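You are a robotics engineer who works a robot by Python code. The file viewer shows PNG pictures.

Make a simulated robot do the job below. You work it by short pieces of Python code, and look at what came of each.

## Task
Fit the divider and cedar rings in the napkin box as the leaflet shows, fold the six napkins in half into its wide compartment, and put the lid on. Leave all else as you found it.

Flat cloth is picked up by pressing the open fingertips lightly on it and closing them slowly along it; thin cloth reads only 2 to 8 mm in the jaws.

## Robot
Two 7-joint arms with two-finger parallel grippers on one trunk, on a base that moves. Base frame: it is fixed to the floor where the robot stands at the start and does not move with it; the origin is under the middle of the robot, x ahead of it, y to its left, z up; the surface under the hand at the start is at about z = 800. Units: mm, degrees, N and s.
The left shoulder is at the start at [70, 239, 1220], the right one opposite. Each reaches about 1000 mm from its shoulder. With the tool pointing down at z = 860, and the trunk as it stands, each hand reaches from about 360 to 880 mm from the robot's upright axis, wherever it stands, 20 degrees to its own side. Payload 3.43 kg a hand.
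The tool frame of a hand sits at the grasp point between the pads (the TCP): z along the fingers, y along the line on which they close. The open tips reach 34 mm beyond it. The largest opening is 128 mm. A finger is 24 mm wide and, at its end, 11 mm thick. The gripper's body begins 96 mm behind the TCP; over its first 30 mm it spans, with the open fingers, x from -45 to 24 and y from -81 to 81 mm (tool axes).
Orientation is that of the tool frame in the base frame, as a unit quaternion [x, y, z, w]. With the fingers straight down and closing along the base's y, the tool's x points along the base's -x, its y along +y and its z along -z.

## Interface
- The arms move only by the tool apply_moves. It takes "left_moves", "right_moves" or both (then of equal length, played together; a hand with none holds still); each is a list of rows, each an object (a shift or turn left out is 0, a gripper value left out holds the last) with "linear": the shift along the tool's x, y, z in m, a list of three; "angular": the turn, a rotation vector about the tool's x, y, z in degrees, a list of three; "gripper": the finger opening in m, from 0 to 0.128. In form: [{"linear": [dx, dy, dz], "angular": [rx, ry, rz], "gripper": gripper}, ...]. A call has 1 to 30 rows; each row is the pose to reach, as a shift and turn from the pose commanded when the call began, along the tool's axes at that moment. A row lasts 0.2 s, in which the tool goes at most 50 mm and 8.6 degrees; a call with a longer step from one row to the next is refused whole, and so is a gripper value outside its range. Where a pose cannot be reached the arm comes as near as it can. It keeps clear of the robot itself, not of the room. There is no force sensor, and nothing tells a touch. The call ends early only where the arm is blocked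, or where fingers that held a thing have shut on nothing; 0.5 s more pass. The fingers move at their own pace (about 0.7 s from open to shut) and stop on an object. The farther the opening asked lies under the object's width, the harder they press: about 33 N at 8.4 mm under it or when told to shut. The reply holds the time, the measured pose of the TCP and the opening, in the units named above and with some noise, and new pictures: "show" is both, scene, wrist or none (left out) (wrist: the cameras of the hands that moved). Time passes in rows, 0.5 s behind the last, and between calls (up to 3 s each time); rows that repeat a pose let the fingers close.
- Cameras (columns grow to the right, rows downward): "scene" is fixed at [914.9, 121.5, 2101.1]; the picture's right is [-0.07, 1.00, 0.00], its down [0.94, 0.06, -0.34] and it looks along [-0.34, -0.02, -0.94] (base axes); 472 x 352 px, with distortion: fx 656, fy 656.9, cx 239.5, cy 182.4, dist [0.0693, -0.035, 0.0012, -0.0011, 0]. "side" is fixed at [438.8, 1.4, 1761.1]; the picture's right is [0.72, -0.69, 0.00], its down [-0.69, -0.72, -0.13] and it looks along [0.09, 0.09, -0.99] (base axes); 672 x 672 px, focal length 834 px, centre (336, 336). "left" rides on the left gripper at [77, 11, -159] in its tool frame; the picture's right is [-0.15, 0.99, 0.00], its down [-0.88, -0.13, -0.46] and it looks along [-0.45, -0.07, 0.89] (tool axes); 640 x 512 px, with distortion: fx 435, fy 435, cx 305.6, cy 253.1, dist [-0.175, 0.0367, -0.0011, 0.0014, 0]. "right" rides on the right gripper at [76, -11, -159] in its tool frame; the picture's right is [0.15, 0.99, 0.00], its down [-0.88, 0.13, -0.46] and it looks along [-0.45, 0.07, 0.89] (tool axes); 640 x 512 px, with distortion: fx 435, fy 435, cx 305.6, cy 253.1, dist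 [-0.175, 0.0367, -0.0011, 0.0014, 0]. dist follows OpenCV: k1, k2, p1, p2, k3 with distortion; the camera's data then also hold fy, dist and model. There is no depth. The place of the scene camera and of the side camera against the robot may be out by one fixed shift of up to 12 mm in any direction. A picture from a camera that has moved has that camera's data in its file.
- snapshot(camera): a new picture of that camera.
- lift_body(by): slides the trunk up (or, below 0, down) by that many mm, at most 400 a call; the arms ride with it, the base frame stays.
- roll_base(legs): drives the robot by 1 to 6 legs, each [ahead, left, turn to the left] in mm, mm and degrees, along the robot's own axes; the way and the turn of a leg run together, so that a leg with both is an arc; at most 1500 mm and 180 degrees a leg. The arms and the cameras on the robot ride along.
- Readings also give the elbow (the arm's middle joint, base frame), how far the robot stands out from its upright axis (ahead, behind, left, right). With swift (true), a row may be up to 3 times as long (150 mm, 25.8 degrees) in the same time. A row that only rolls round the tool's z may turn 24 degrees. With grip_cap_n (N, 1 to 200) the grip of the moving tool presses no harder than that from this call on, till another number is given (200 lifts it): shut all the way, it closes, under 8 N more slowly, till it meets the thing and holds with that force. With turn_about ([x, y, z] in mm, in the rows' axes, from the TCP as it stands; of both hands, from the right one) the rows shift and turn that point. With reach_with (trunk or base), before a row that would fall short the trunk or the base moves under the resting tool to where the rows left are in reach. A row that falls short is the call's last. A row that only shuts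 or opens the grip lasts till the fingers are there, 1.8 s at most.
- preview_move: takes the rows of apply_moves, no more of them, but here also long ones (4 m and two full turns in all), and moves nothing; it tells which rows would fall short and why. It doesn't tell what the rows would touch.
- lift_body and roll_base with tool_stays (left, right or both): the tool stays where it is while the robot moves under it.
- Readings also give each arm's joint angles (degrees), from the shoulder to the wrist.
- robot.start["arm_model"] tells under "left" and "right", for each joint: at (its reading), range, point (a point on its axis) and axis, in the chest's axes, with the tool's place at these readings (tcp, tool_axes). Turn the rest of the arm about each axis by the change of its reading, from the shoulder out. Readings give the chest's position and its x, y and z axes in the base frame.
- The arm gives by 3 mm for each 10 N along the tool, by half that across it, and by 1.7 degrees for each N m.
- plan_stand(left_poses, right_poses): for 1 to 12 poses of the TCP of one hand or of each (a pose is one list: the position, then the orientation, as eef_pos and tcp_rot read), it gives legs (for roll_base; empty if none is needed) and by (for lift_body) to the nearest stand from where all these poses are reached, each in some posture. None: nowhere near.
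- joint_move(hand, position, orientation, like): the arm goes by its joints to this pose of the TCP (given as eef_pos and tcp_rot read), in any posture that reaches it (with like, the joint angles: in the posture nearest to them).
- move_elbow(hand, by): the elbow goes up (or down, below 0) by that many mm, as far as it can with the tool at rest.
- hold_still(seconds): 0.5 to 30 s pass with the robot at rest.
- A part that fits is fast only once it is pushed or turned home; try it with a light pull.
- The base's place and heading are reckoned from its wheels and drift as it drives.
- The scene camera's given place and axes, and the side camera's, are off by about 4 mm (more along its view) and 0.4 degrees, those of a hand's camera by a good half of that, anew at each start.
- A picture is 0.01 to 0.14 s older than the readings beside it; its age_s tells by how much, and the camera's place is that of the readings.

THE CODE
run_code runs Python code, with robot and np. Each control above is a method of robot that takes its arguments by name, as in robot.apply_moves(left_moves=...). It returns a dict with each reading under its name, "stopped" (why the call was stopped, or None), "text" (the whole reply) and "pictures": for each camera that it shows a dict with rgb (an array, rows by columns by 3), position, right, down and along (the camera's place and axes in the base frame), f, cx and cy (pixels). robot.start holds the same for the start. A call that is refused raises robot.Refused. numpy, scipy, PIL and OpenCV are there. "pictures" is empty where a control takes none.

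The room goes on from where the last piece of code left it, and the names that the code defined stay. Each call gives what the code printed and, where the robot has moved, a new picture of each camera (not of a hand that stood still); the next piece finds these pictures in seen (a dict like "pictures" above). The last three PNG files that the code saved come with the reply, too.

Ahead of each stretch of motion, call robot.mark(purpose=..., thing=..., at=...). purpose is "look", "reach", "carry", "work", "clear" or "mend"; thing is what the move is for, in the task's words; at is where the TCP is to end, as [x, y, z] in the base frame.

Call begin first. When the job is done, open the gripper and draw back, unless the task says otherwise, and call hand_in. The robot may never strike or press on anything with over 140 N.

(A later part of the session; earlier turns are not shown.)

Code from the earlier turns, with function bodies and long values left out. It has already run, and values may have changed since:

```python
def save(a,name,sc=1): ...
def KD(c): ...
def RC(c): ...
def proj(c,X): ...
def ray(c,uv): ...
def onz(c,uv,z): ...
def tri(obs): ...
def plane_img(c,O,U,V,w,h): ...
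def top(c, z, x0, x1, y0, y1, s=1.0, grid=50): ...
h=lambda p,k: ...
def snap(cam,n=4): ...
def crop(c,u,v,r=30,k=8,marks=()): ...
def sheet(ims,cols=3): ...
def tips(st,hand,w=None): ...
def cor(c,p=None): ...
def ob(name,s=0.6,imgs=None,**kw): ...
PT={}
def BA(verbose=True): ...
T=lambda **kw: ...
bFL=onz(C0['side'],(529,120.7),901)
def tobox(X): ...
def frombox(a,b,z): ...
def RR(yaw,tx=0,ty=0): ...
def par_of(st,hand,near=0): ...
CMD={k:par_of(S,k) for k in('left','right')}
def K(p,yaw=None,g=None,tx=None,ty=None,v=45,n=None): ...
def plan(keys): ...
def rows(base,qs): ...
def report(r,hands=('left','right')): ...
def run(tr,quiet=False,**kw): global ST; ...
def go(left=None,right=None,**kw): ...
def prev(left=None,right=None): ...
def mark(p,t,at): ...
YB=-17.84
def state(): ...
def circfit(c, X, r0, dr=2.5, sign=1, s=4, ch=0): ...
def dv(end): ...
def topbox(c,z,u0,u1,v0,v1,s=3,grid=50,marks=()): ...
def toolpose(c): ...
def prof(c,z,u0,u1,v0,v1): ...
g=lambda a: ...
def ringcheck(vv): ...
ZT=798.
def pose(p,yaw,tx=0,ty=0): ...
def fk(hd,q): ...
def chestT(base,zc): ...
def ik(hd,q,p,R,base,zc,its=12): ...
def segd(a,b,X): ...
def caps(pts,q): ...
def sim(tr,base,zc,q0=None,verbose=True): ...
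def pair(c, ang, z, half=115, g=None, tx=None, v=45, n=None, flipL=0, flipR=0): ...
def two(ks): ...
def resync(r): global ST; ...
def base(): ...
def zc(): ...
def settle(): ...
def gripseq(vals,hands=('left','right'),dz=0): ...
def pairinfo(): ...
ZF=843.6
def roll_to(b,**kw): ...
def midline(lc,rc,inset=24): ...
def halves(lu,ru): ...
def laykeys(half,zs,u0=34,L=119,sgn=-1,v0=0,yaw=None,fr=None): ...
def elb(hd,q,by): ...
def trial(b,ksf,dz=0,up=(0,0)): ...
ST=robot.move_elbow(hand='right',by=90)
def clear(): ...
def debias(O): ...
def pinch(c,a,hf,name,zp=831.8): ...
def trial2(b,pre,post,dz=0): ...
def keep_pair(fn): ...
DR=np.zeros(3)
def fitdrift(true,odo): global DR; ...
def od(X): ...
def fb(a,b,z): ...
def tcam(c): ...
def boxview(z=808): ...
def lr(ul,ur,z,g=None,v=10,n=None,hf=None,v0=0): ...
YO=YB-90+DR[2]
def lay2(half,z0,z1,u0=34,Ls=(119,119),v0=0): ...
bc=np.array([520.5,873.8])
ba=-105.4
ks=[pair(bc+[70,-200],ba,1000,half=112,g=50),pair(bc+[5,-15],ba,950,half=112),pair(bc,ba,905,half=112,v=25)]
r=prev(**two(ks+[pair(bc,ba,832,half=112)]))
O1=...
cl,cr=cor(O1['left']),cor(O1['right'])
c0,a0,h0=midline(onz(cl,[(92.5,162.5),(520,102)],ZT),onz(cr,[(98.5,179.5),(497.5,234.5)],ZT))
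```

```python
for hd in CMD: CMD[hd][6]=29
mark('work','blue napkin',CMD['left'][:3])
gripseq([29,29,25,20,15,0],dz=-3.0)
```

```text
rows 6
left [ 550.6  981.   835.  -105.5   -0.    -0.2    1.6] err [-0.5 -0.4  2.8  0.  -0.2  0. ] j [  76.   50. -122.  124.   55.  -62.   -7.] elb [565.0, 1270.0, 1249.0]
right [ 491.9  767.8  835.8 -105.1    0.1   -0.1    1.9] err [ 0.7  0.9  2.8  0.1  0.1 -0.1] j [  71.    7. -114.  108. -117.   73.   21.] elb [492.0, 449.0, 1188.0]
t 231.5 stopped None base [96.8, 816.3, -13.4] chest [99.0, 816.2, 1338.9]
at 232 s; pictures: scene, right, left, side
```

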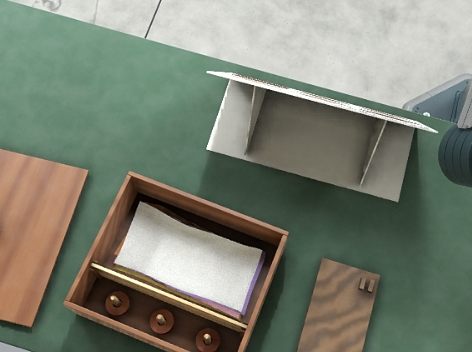

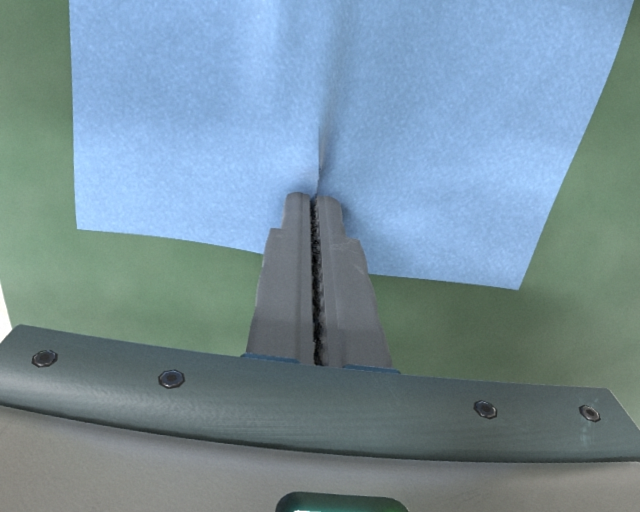

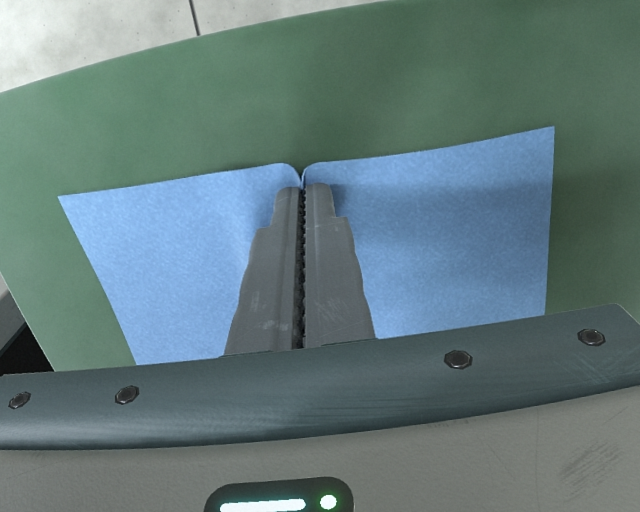

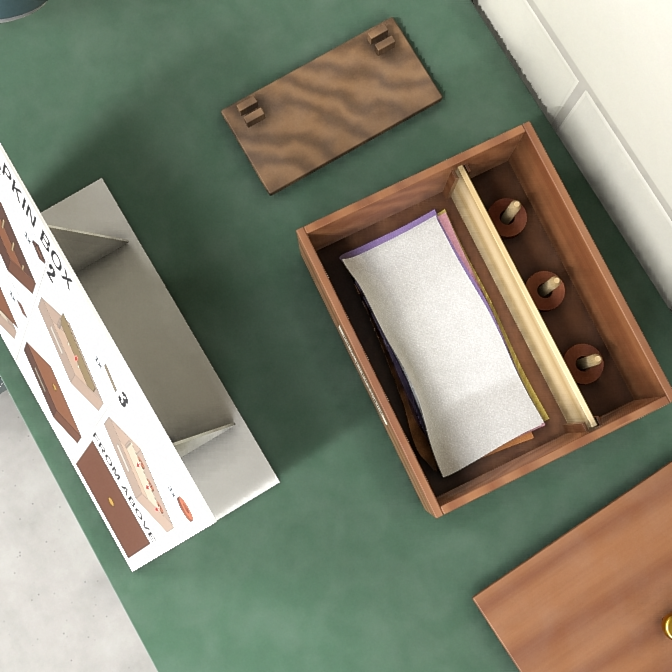

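```python
halves([(57.5,196),(554,126)],[(76.5,229),(520,290)])
c0,a0,h0=pairinfo();c0=c0[:2];print(c0,a0,h0)
pre=[pair(c0,a0,845,half=h0,v=7),pair(c0,a0,880,half=h0,v=15),pair(c0,a0,960,half=h0,v=26),pair(c0+[80,0],a0-1,1040,half=h0,v=32),pair([750,890],-108,1084,half=h0,v=35)]
sim(plan(two(pre)),base(),zc())
trial2((-10,80,-13.4),pre,[pair(fb(27,0,0),YO,1058,half=h0),pair(fb(37,0,0),YO,996,half=h0),pair(fb(-105,0,0),YO,880,half=h0)])
mark('work','blue napkin',[*CMD['left'][:2],1000])
go(**two(pre))
if min(ST['left_width'],ST['right_width'])>1 and not ST['stopped']:
    mark('carry','blue napkin',fb(-87,h0,888))
    keep_pair(lambda:roll_to((-15,75,-13.4)))
    W2={k:snap(k,2) for k in('left','right')}
```

```text
left [[25.9, -121.8], [23.8, 120.7]]
right [[-24.7, -118.9], [-27.3, 122.5]]
[521.1 874.1] -105.60260774928246 111.35333403181065
 left: err 0@3 leaf 511(part 3)@6 jmargin 10(j4)@9 end [ 102.   49. -111.   95.   97.  -78.  -50.] elb [ 581.1 1256.5 1389.6]
 right: err 0@4 leaf 74(part 1)@0 jmargin 23(j2)@17 end [ 91.  -0. -95.  76. -87.  85. -10.] elb [ 531.4  501.7 1345.8]
 mutual 48@11 of 18
(-10, 80, -13.4) 0 hands [ 677.6  259.6 1084. ] [ 608.8   47.8 1084. ]
 left: err 0@10 leaf 139(part 4)@12 jmargin 29(j3)@12 end [  84.   32. -118.  102.   78.  -61.  -21.] elb [ 522.8  407.5 1287.5]
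 right: err 0@5 leaf 133(part 4)@12 jmargin 25(j2)@0 end [  76.   20. -106.   99. -107.   72.   -1.] elb [ 358.9 -378.7 1229.5]
 mutual 48@3 of 13
rows 18
left [ 783.8  995.3 1084.6 -108.     0.1   -0.2    1.6] err [-0.6 -0.6  0.6  0.  -0.  -0.2] j [ 102.   50. -110.   97.   96.  -78.  -49.] elb [579.0, 1261.0, 1389.0]
right [ 716.   785.1 1084.1 -108.     0.2    0.1    1.9] err [0.4 1.  0.1 0.  0.2 0.1] j [ 91.   0. -94.  77. -88.  86.  -8.] elb [532.0, 497.0, 1345.0]
t 235.7 stopped None base [96.7, 816.3, -13.4] chest [101.6, 816.5, 1337.8]
left [ 669.3  254.4 1083.7 -108.     0.2   -0.3    1.6] err [ 0.  0.  0. -0.  0. -0.] j [ 102.   50. -110.   97.   96.  -78.  -49.] elb [464.0, 518.0, 1388.0]
right [ 601.4   43.6 1083.  -108.     0.2   -0.     1.9] err [0. 0. 0. 0. 0. 0.] j [ 91.   0. -94.  77. -88.  86.  -8.] elb [417.0, -245.0, 1344.0]
t 240.2 stopped None base [-20.8, 73.7, -13.4] chest [-13.0, 75.1, 1337.8]
pair before/after 222.7 221.5
at 241 s; pictures: scene, right, left, side
```

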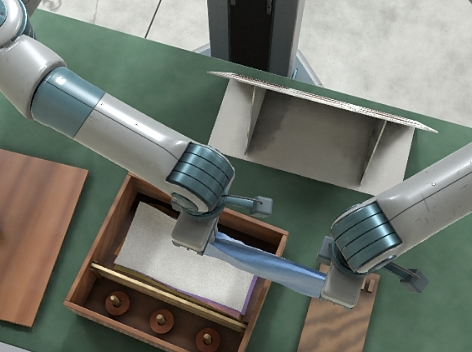

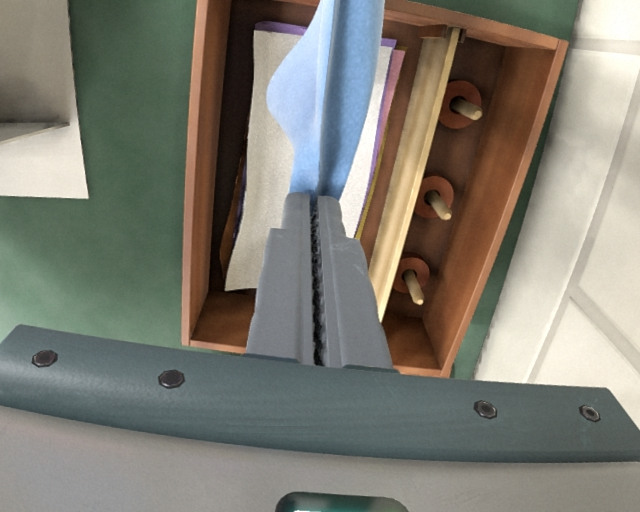

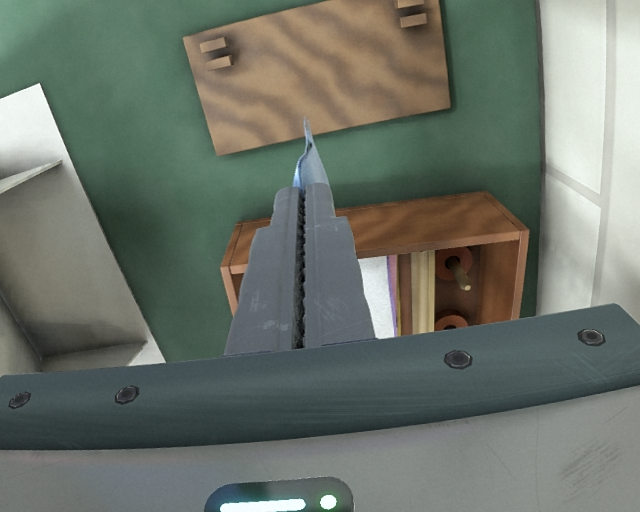

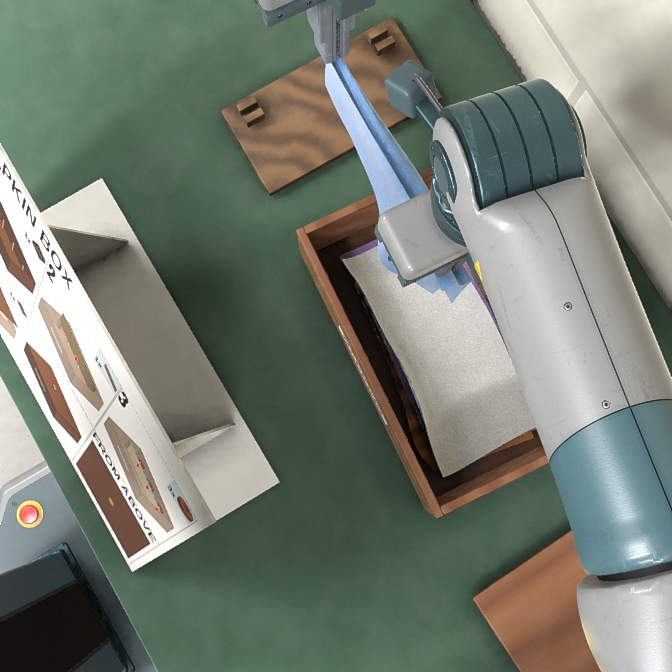

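```python
W2={k:snap(k,2) for k in('left','right','side','scene')}
cl,cr=cor(W2['left']),cor(W2['right'])
fitdrift([PT['bNRo'],bFL,PT['leafb'],[443.5,425.4,0],bFL,PT['bNLo']],[*onz(cr,[(181,345),(568,41)],901.4),onz(cr,(88,199),799),onz(cl,(41,83),799),*onz(cl,[(529,230),(220,267)],901.4)])
YO=YB-90+DR[2]
save(sheet([crop(W2['right'],320,110,110,3),crop(W2['side'],400,200,110,3),crop(W2['scene'],270,265,66,5),crop(W2['left'],305,150,55,6)],2),'a.png')
for k in('left','right'):print(toolpose(W2[k]))
```

```text
drift [-11.4, -9.16, -0.94] res [ 0.5  1.2  0.6 -0.6  0.3  0.9 -2.9  1.8  1.1 -1.5  0.4 -1.8]
[ 668.3  253.6 1084.2 -108.     0.    -0.1]
[ 601.    41.6 1083.1 -108.1    0.1   -0. ]
at 241 s; pictures: a.png
```

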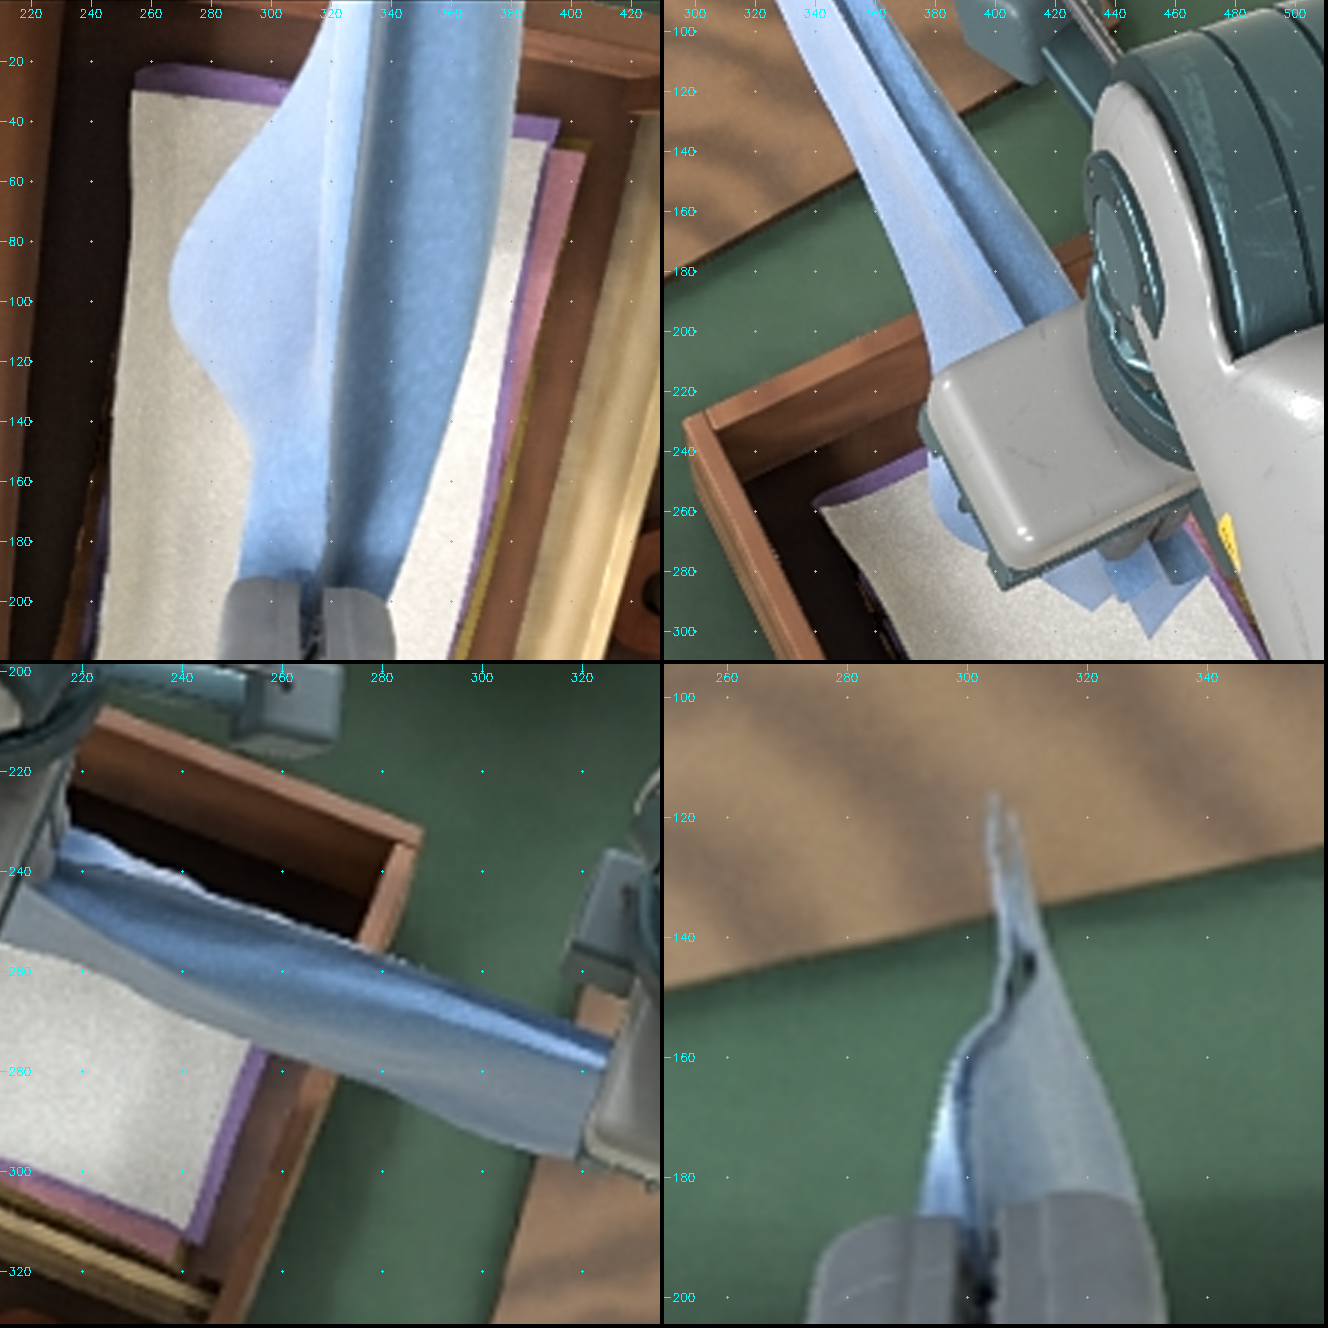

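```python
debias({k:W2[k] for k in('left','right')})
h0=112.8
go(**two([pair(fb(10,30,0),YO,1082,half=h0,v=30,tx=0),pair(fb(20,0,0),YO,1058,half=h0,v=20),pair(fb(36,0,0),YO,1004,half=h0,v=20)]));D=boxview(826)
```

```text
left bias [-1.  -0.8  0.5 -0.  -0.2  0.1]
right bias [-0.4 -2.   0.1 -0.1 -0.1  0. ]
rows 10
left [ 697.5   73.2 1004.7 -108.6   -0.    -0.2    1.6] err [ 0.1 -2.9  0.7  0.2 -0.  -0.2] j [  92.   26. -109.   80.   95.  -72.  -43.] elb [528.0, 355.0, 1343.0]
right [ 625.2 -137.3 1004.7 -108.4    0.2    0.3    1.9] err [0.4 0.1 0.7 0.4 0.2 0.3] j [ 85.  17. -97.  79. -93.  80. -23.] elb [376.0, -367.0, 1299.0]
t 243.9 stopped None base [-20.8, 73.5, -13.4] chest [-12.6, 71.6, 1337.0]
at 245 s; pictures: scene, right, left, side, a.png
```

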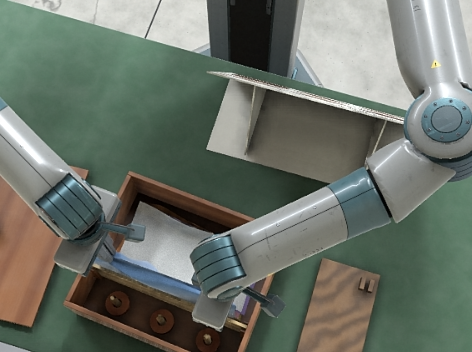

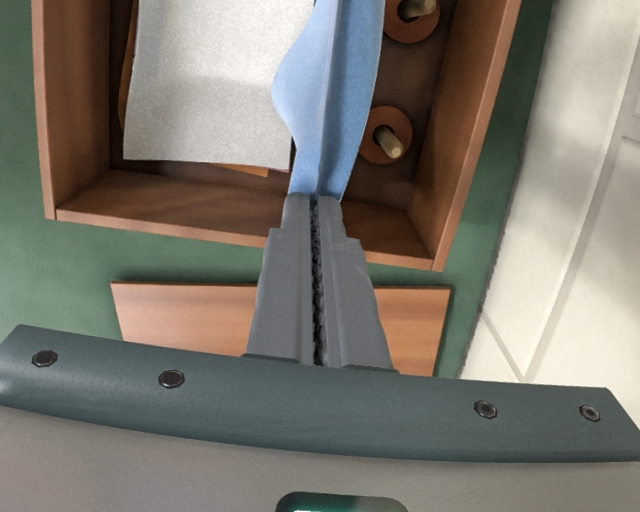

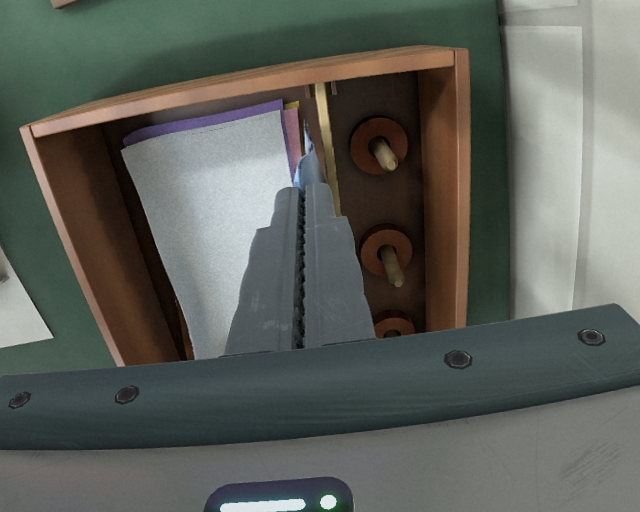

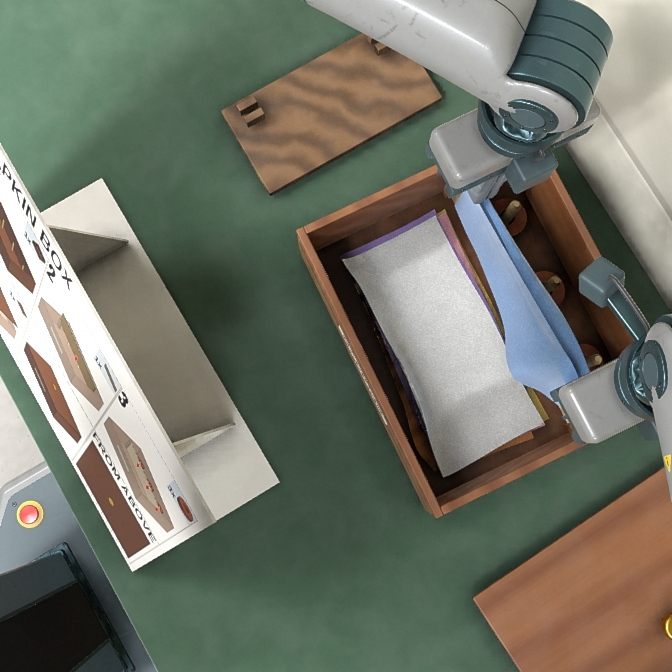

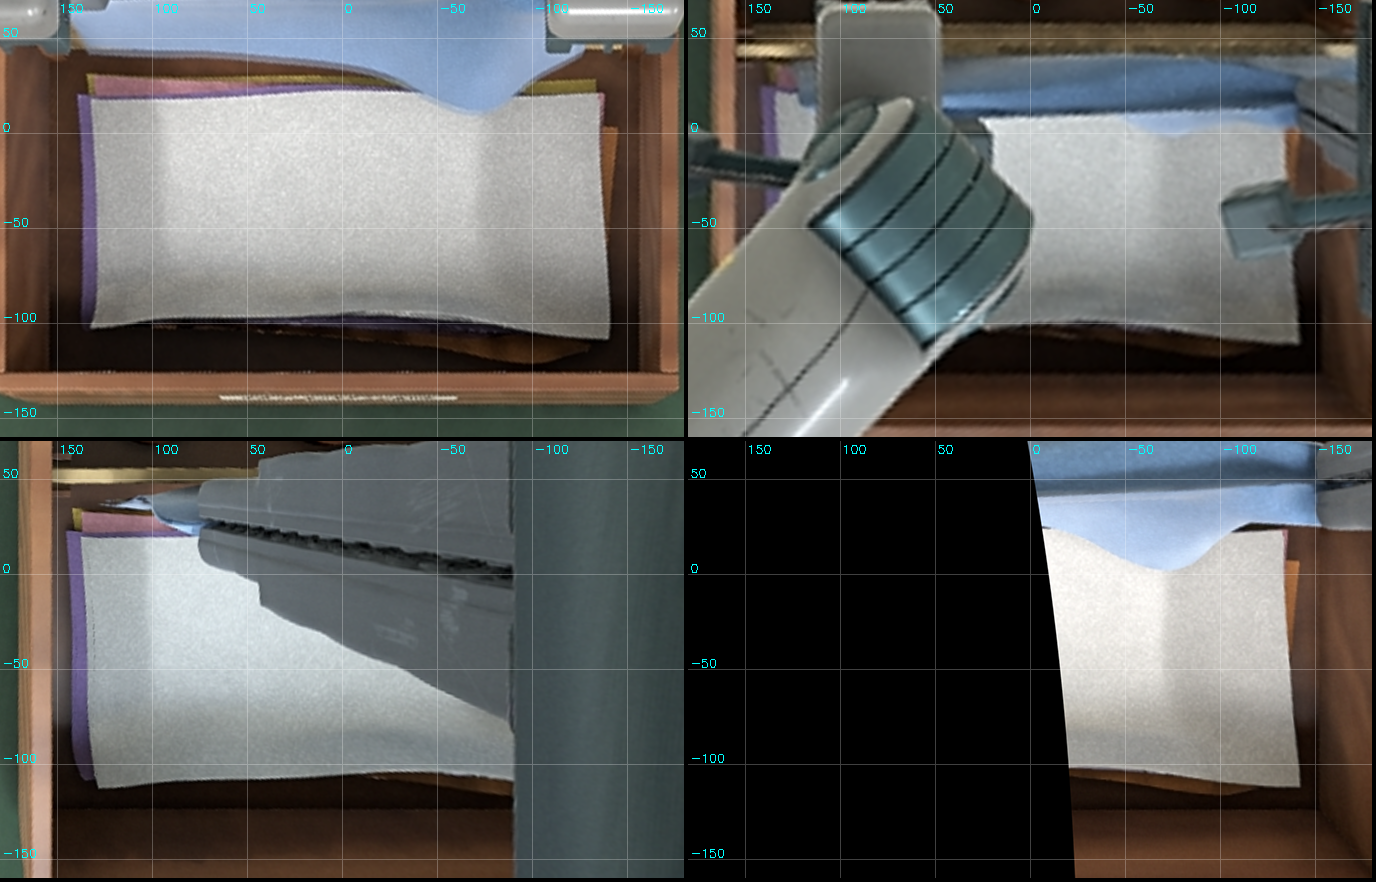

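```python
def lay3(half,z0,z1,u0,L,v0=0):
    pts=[(0,L+1),(17,L-8),(37,L-26),(58,L-46),(79,L-67),(100,L-88),(L-7,17),(L,9)]
    return [pair(fb(u0+s,v0,0),YO,z0+(z1-z0)*s/L+hh,half=half,v=17) for s,hh in pts]
mark('work','blue napkin',fb(7,h0,872))
ks=[pair(fb(-10,2,0),YO,1016,half=h0,v=20),pair(fb(-90,2,0),YO,1016,half=h0,v=24),pair(fb(-114,2,0),YO,1005,half=h0,v=10)]
sim(plan(two(ks+lay3(h0,ZF+25,ZF+20,-114,121,2))),base(),zc())
go(**two(ks));D=boxview(835)
```

```text
left: err 0@16 leaf 121(part 4)@10 jmargin 33(j4)@9 end [  81.   25. -113.   76.   89.  -62.  -43.] elb [ 519.9  346.9 1265.1]
 right: err 0@6 leaf 115(part 4)@10 jmargin 34(j6)@6 end [  75.   15. -102.   74. -100.   71.  -22.] elb [ 366.8 -345.7 1222.2]
 mutual 51@0 of 24
rows 10
left [ 556.6  123.3 1005.4 -108.6   -0.1   -0.2    1.6] err [ 0.5 -3.   0.4  0.2 -0.1 -0.2] j [  95.   38. -112.  112.   86.  -71.  -21.] elb [506.0, 440.0, 1357.0]
right [ 483.6  -87.2 1005.5 -108.4    0.1    0.3    1.9] err [0.2 0.1 0.5 0.4 0.1 0.3] j [ 85.  22. -99. 109. -98.  81.   3.] elb [358.0, -399.0, 1301.0]
t 247.2 stopped None base [-20.9, 73.5, -13.4] chest [-14.0, 72.2, 1339.3]
at 248 s; pictures: scene, right, left, side, a.png
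```

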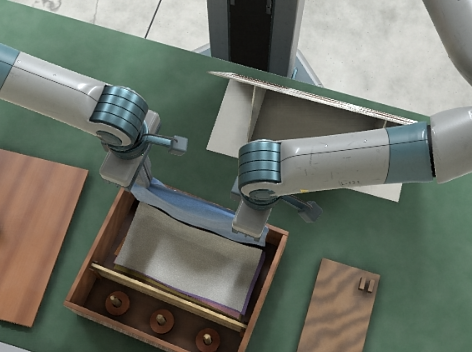

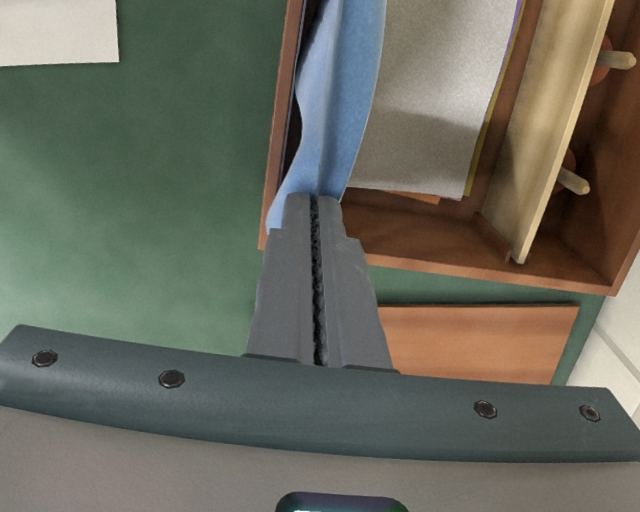

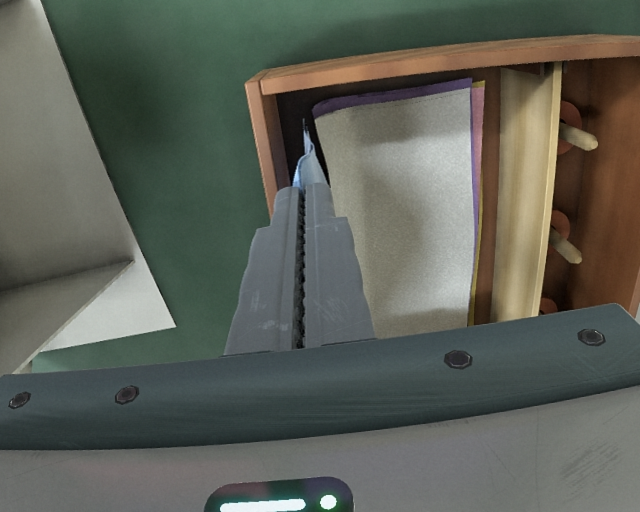

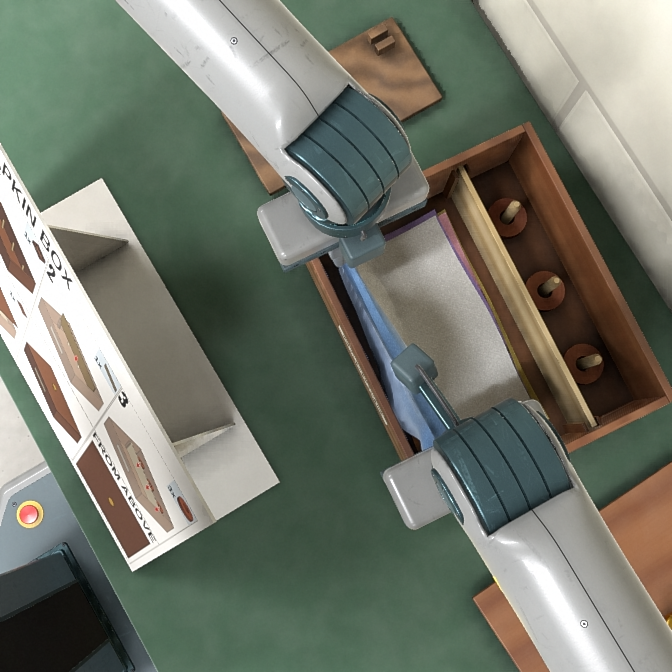

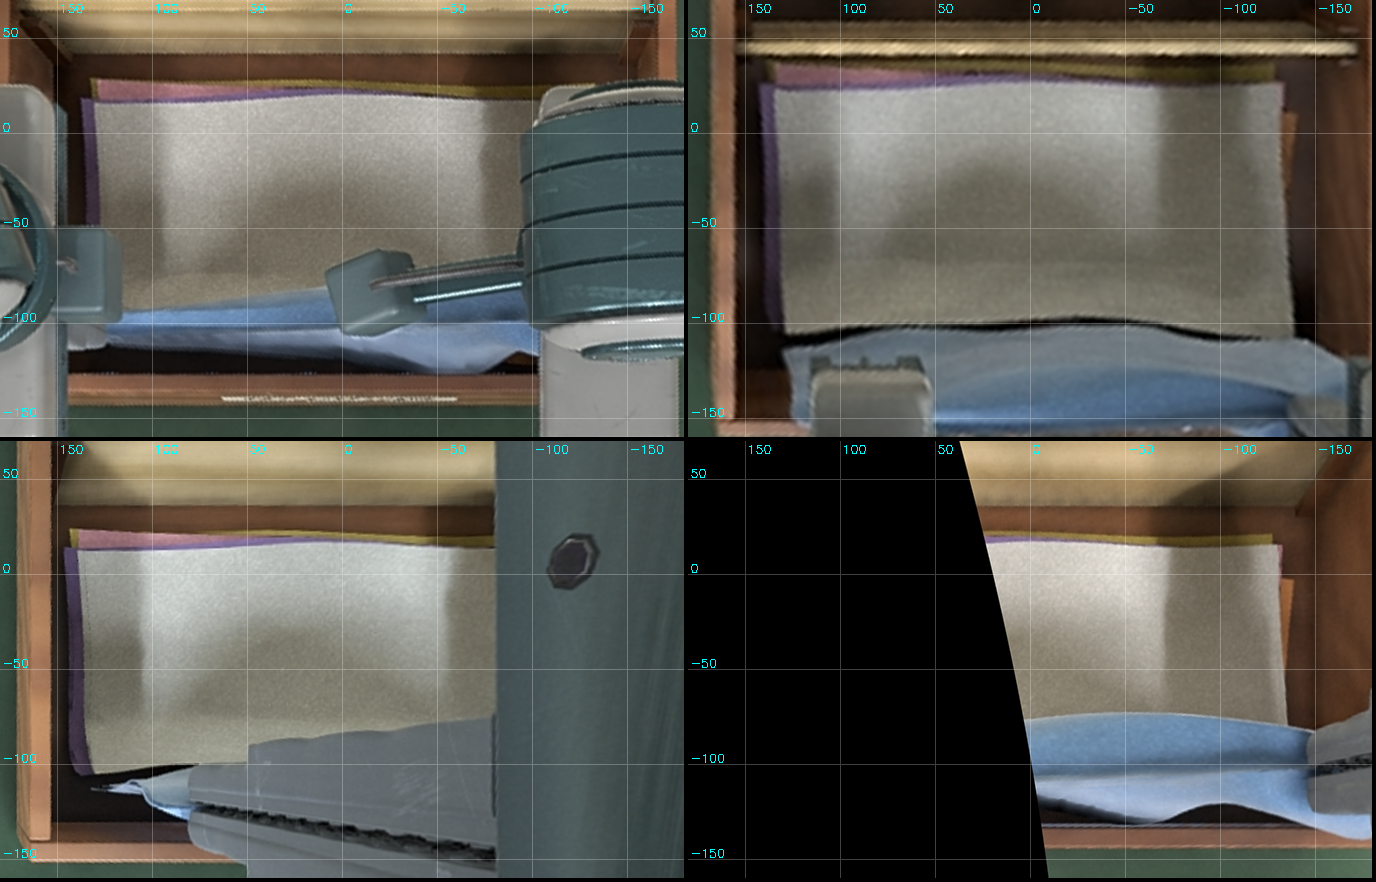

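```python
go(**two(lay3(h0,ZF+24,ZF+20,-113,120,2)));D=boxview(832)
```

```text
rows 14
left [ 670.3   84.6  872.2 -108.6    0.1   -0.3    1.6] err [-0.3 -2.8 -0.4  0.2  0.1 -0.3] j [  82.   26. -113.   78.   88.  -62.  -40.] elb [523.0, 351.0, 1268.0]
right [ 598.4 -125.8  872.8 -108.4    0.2    0.3    1.9] err [0.4 0.4 0.2 0.4 0.2 0.3] j [  75.   16. -102.   77. -101.   71.  -21.] elb [367.0, -353.0, 1223.0]
t 251.0 stopped None base [-20.9, 73.5, -13.4] chest [-12.8, 71.6, 1337.2]
at 251 s; pictures: scene, right, left, side, a.png
```

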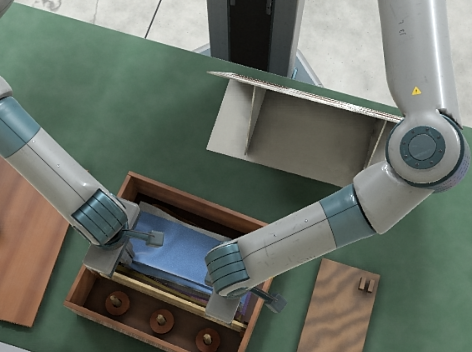

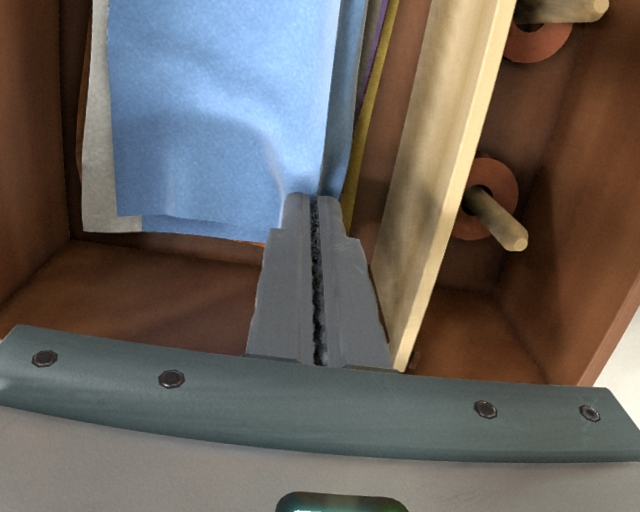

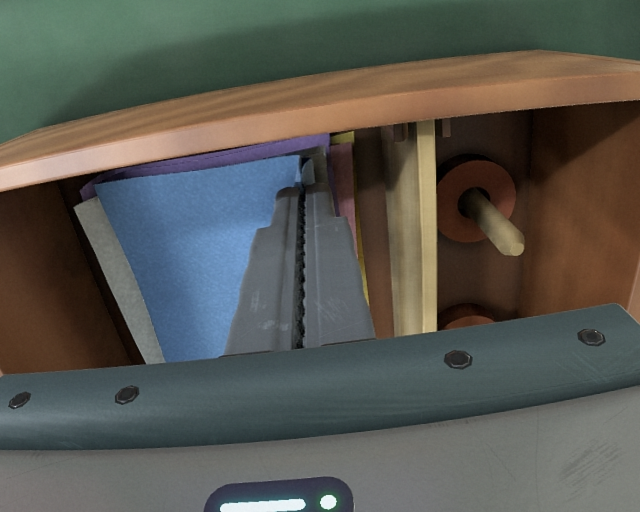

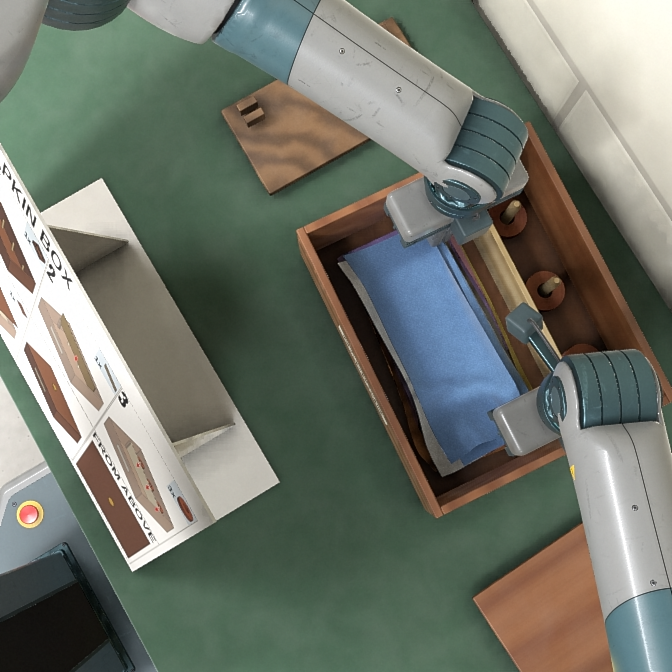

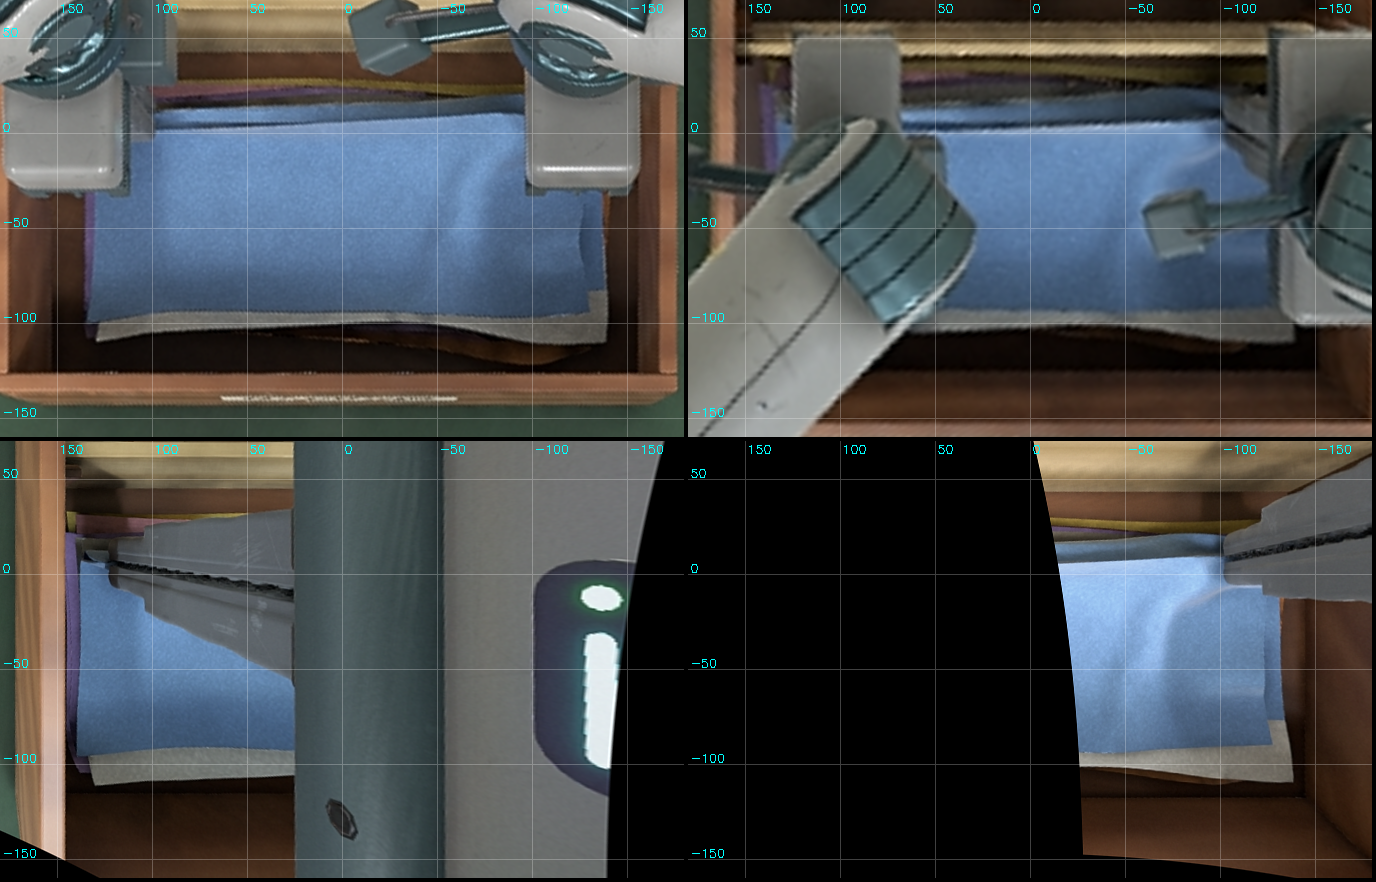

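```python
print(tobox(onz(tcam(D['left']),[(418,160),(422,320)],890)),tobox(onz(tcam(D['right']),[(494,20),(400,330)],890)))
print([tobox(tcam(D[k])['position']) for k in('left','right')])
z1=CMD['left'][2]
go(**two([lr(19,19,z1-1,v=6,v0=2)]));D=boxview(832)
```

```text
[[ 48.9 145.2 890. ]
 [ 48.7  79.9 890. ]] [[  50.1  -16.7  890. ]
 [  48.  -133.9  890. ]]
[array([  17.6,  187.7, 1029.2]), array([  -5.7,  -34. , 1032. ])]
rows 3
left [ 681.7   80.2  872.  -108.6   -0.    -0.2    1.6] err [-0.3 -3.3  0.4  0.2 -0.  -0.2] j [  81.   24. -112.   75.   88.  -63.  -43.] elb [524.0, 343.0, 1264.0]
right [ 608.9 -129.7  871.8 -108.6    0.1    0.4    1.9] err [-0.5  0.4  0.2  0.2  0.1  0.4] j [  75.   15. -101.   74. -100.   71.  -23.] elb [369.0, -348.0, 1222.0]
t 251.9 stopped None base [-20.9, 73.5, -13.4] chest [-13.1, 71.7, 1337.2]
at 252 s; pictures: scene, right, left, side, a.png
```

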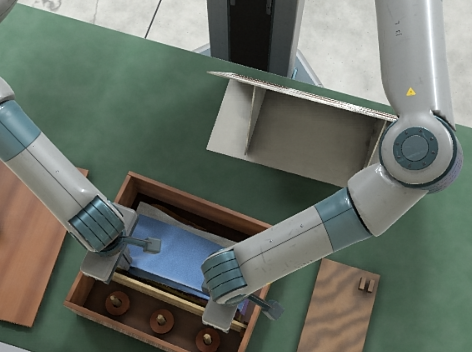

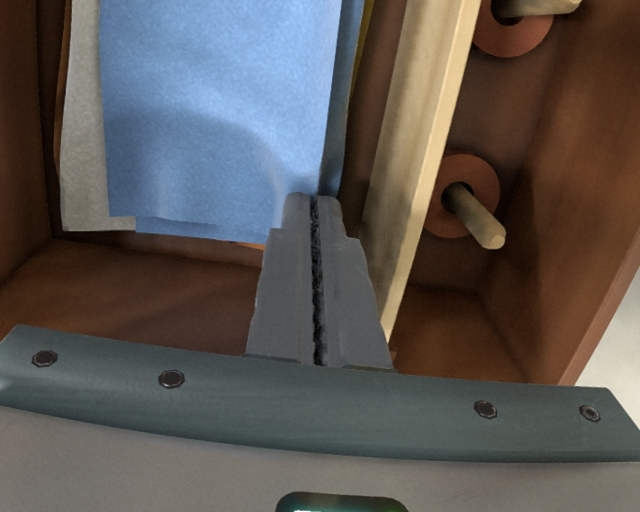

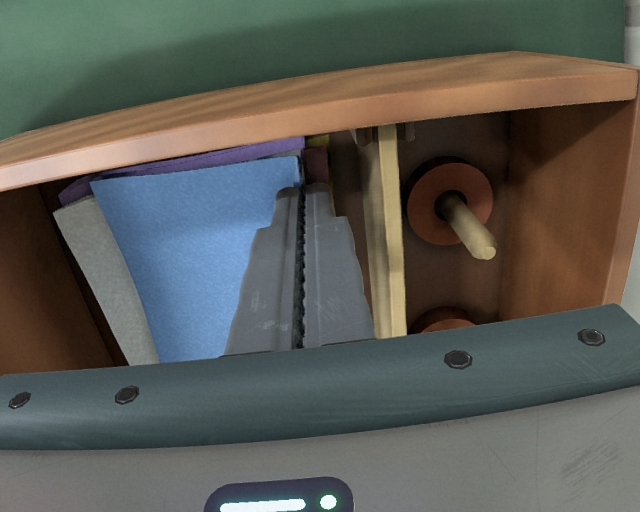

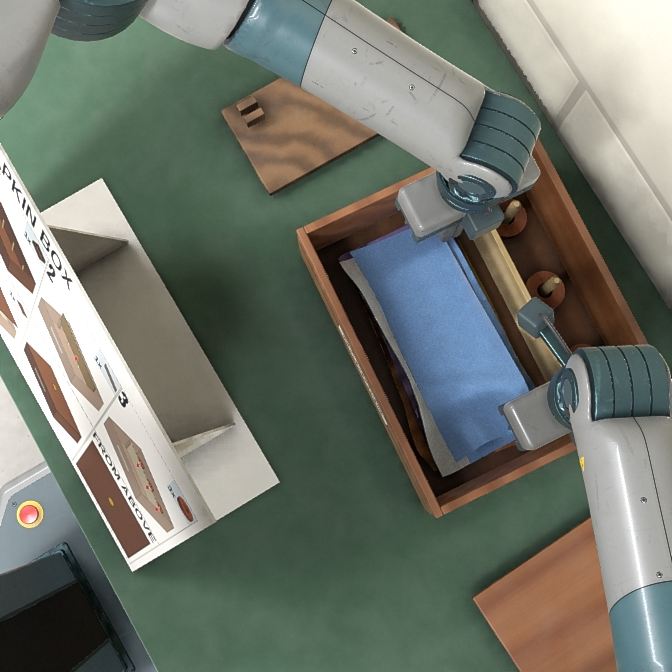

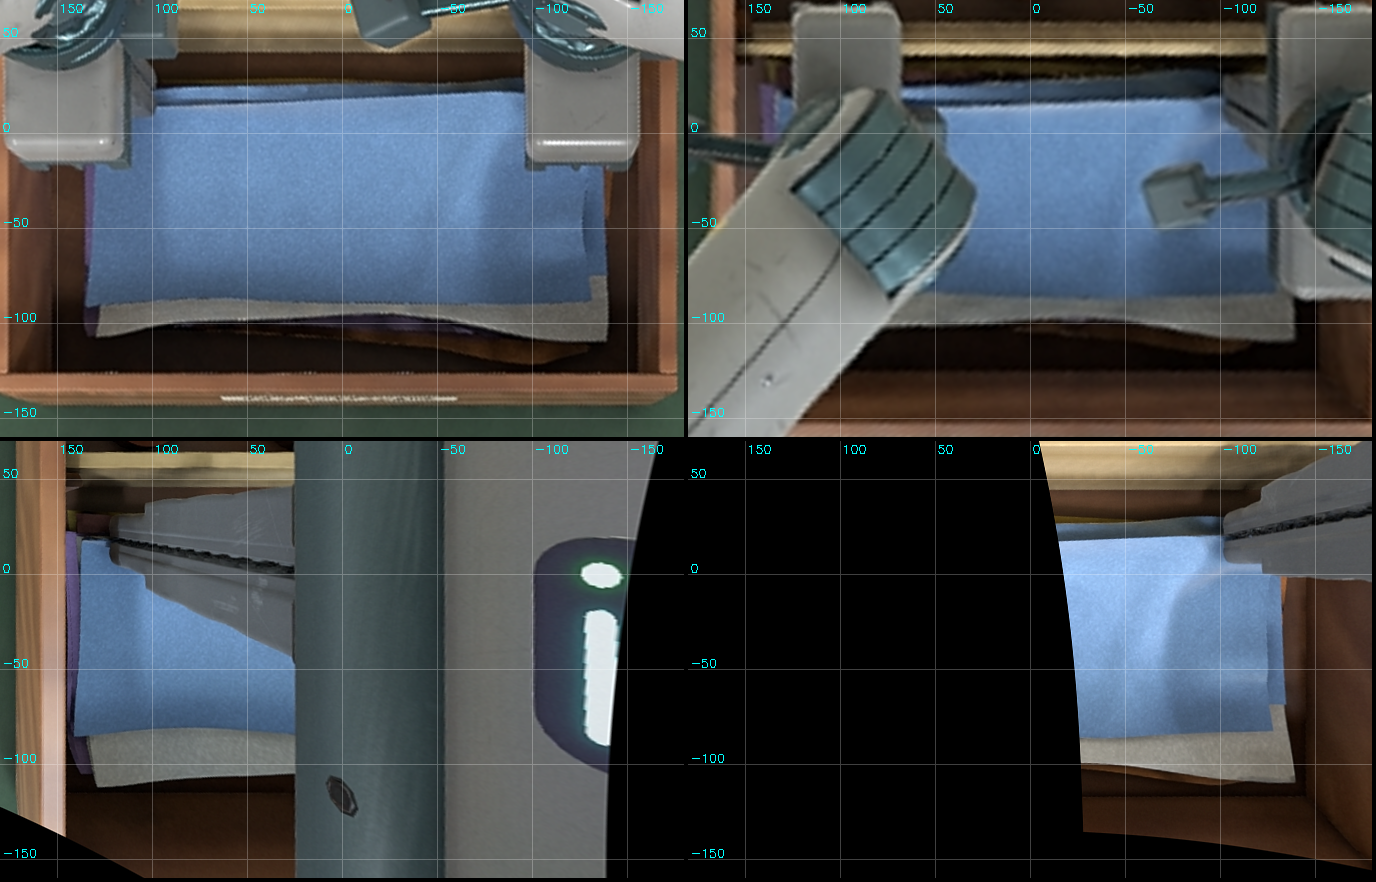

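```python
mark('clear','blue napkin',fb(0,h0,1000))
z1=CMD['left'][2]
go(**two([lr(19,19,z1,g=13,n=1,v0=2),lr(23,23,z1+3,n=2,v0=2),lr(22,22,z1+45,v=18,v0=2),lr(0,0,1000,g=40,v=40,v0=2)]))
D=boxview(832)
```

```text
rows 9
left [ 664.    88.9  999.8 -108.6    0.1    0.1   40.2] err [-0.  -0.7 -0.2  0.2  0.1  0.1] j [  93.   30. -111.   88.   93.  -71.  -37.] elb [524.0, 380.0, 1347.0]
right [ 591.1 -122.8  999.8 -108.8    0.     0.    40.3] err [-0.3  1.2 -0.2 -0.   0.   0. ] j [ 86.  19. -98.  87. -94.  80. -16.] elb [371.0, -376.0, 1300.0]
t 255.3 stopped None base [-20.9, 73.5, -13.4] chest [-13.2, 71.9, 1336.4]
at 255 s; pictures: scene, right, left, side, a.png
```

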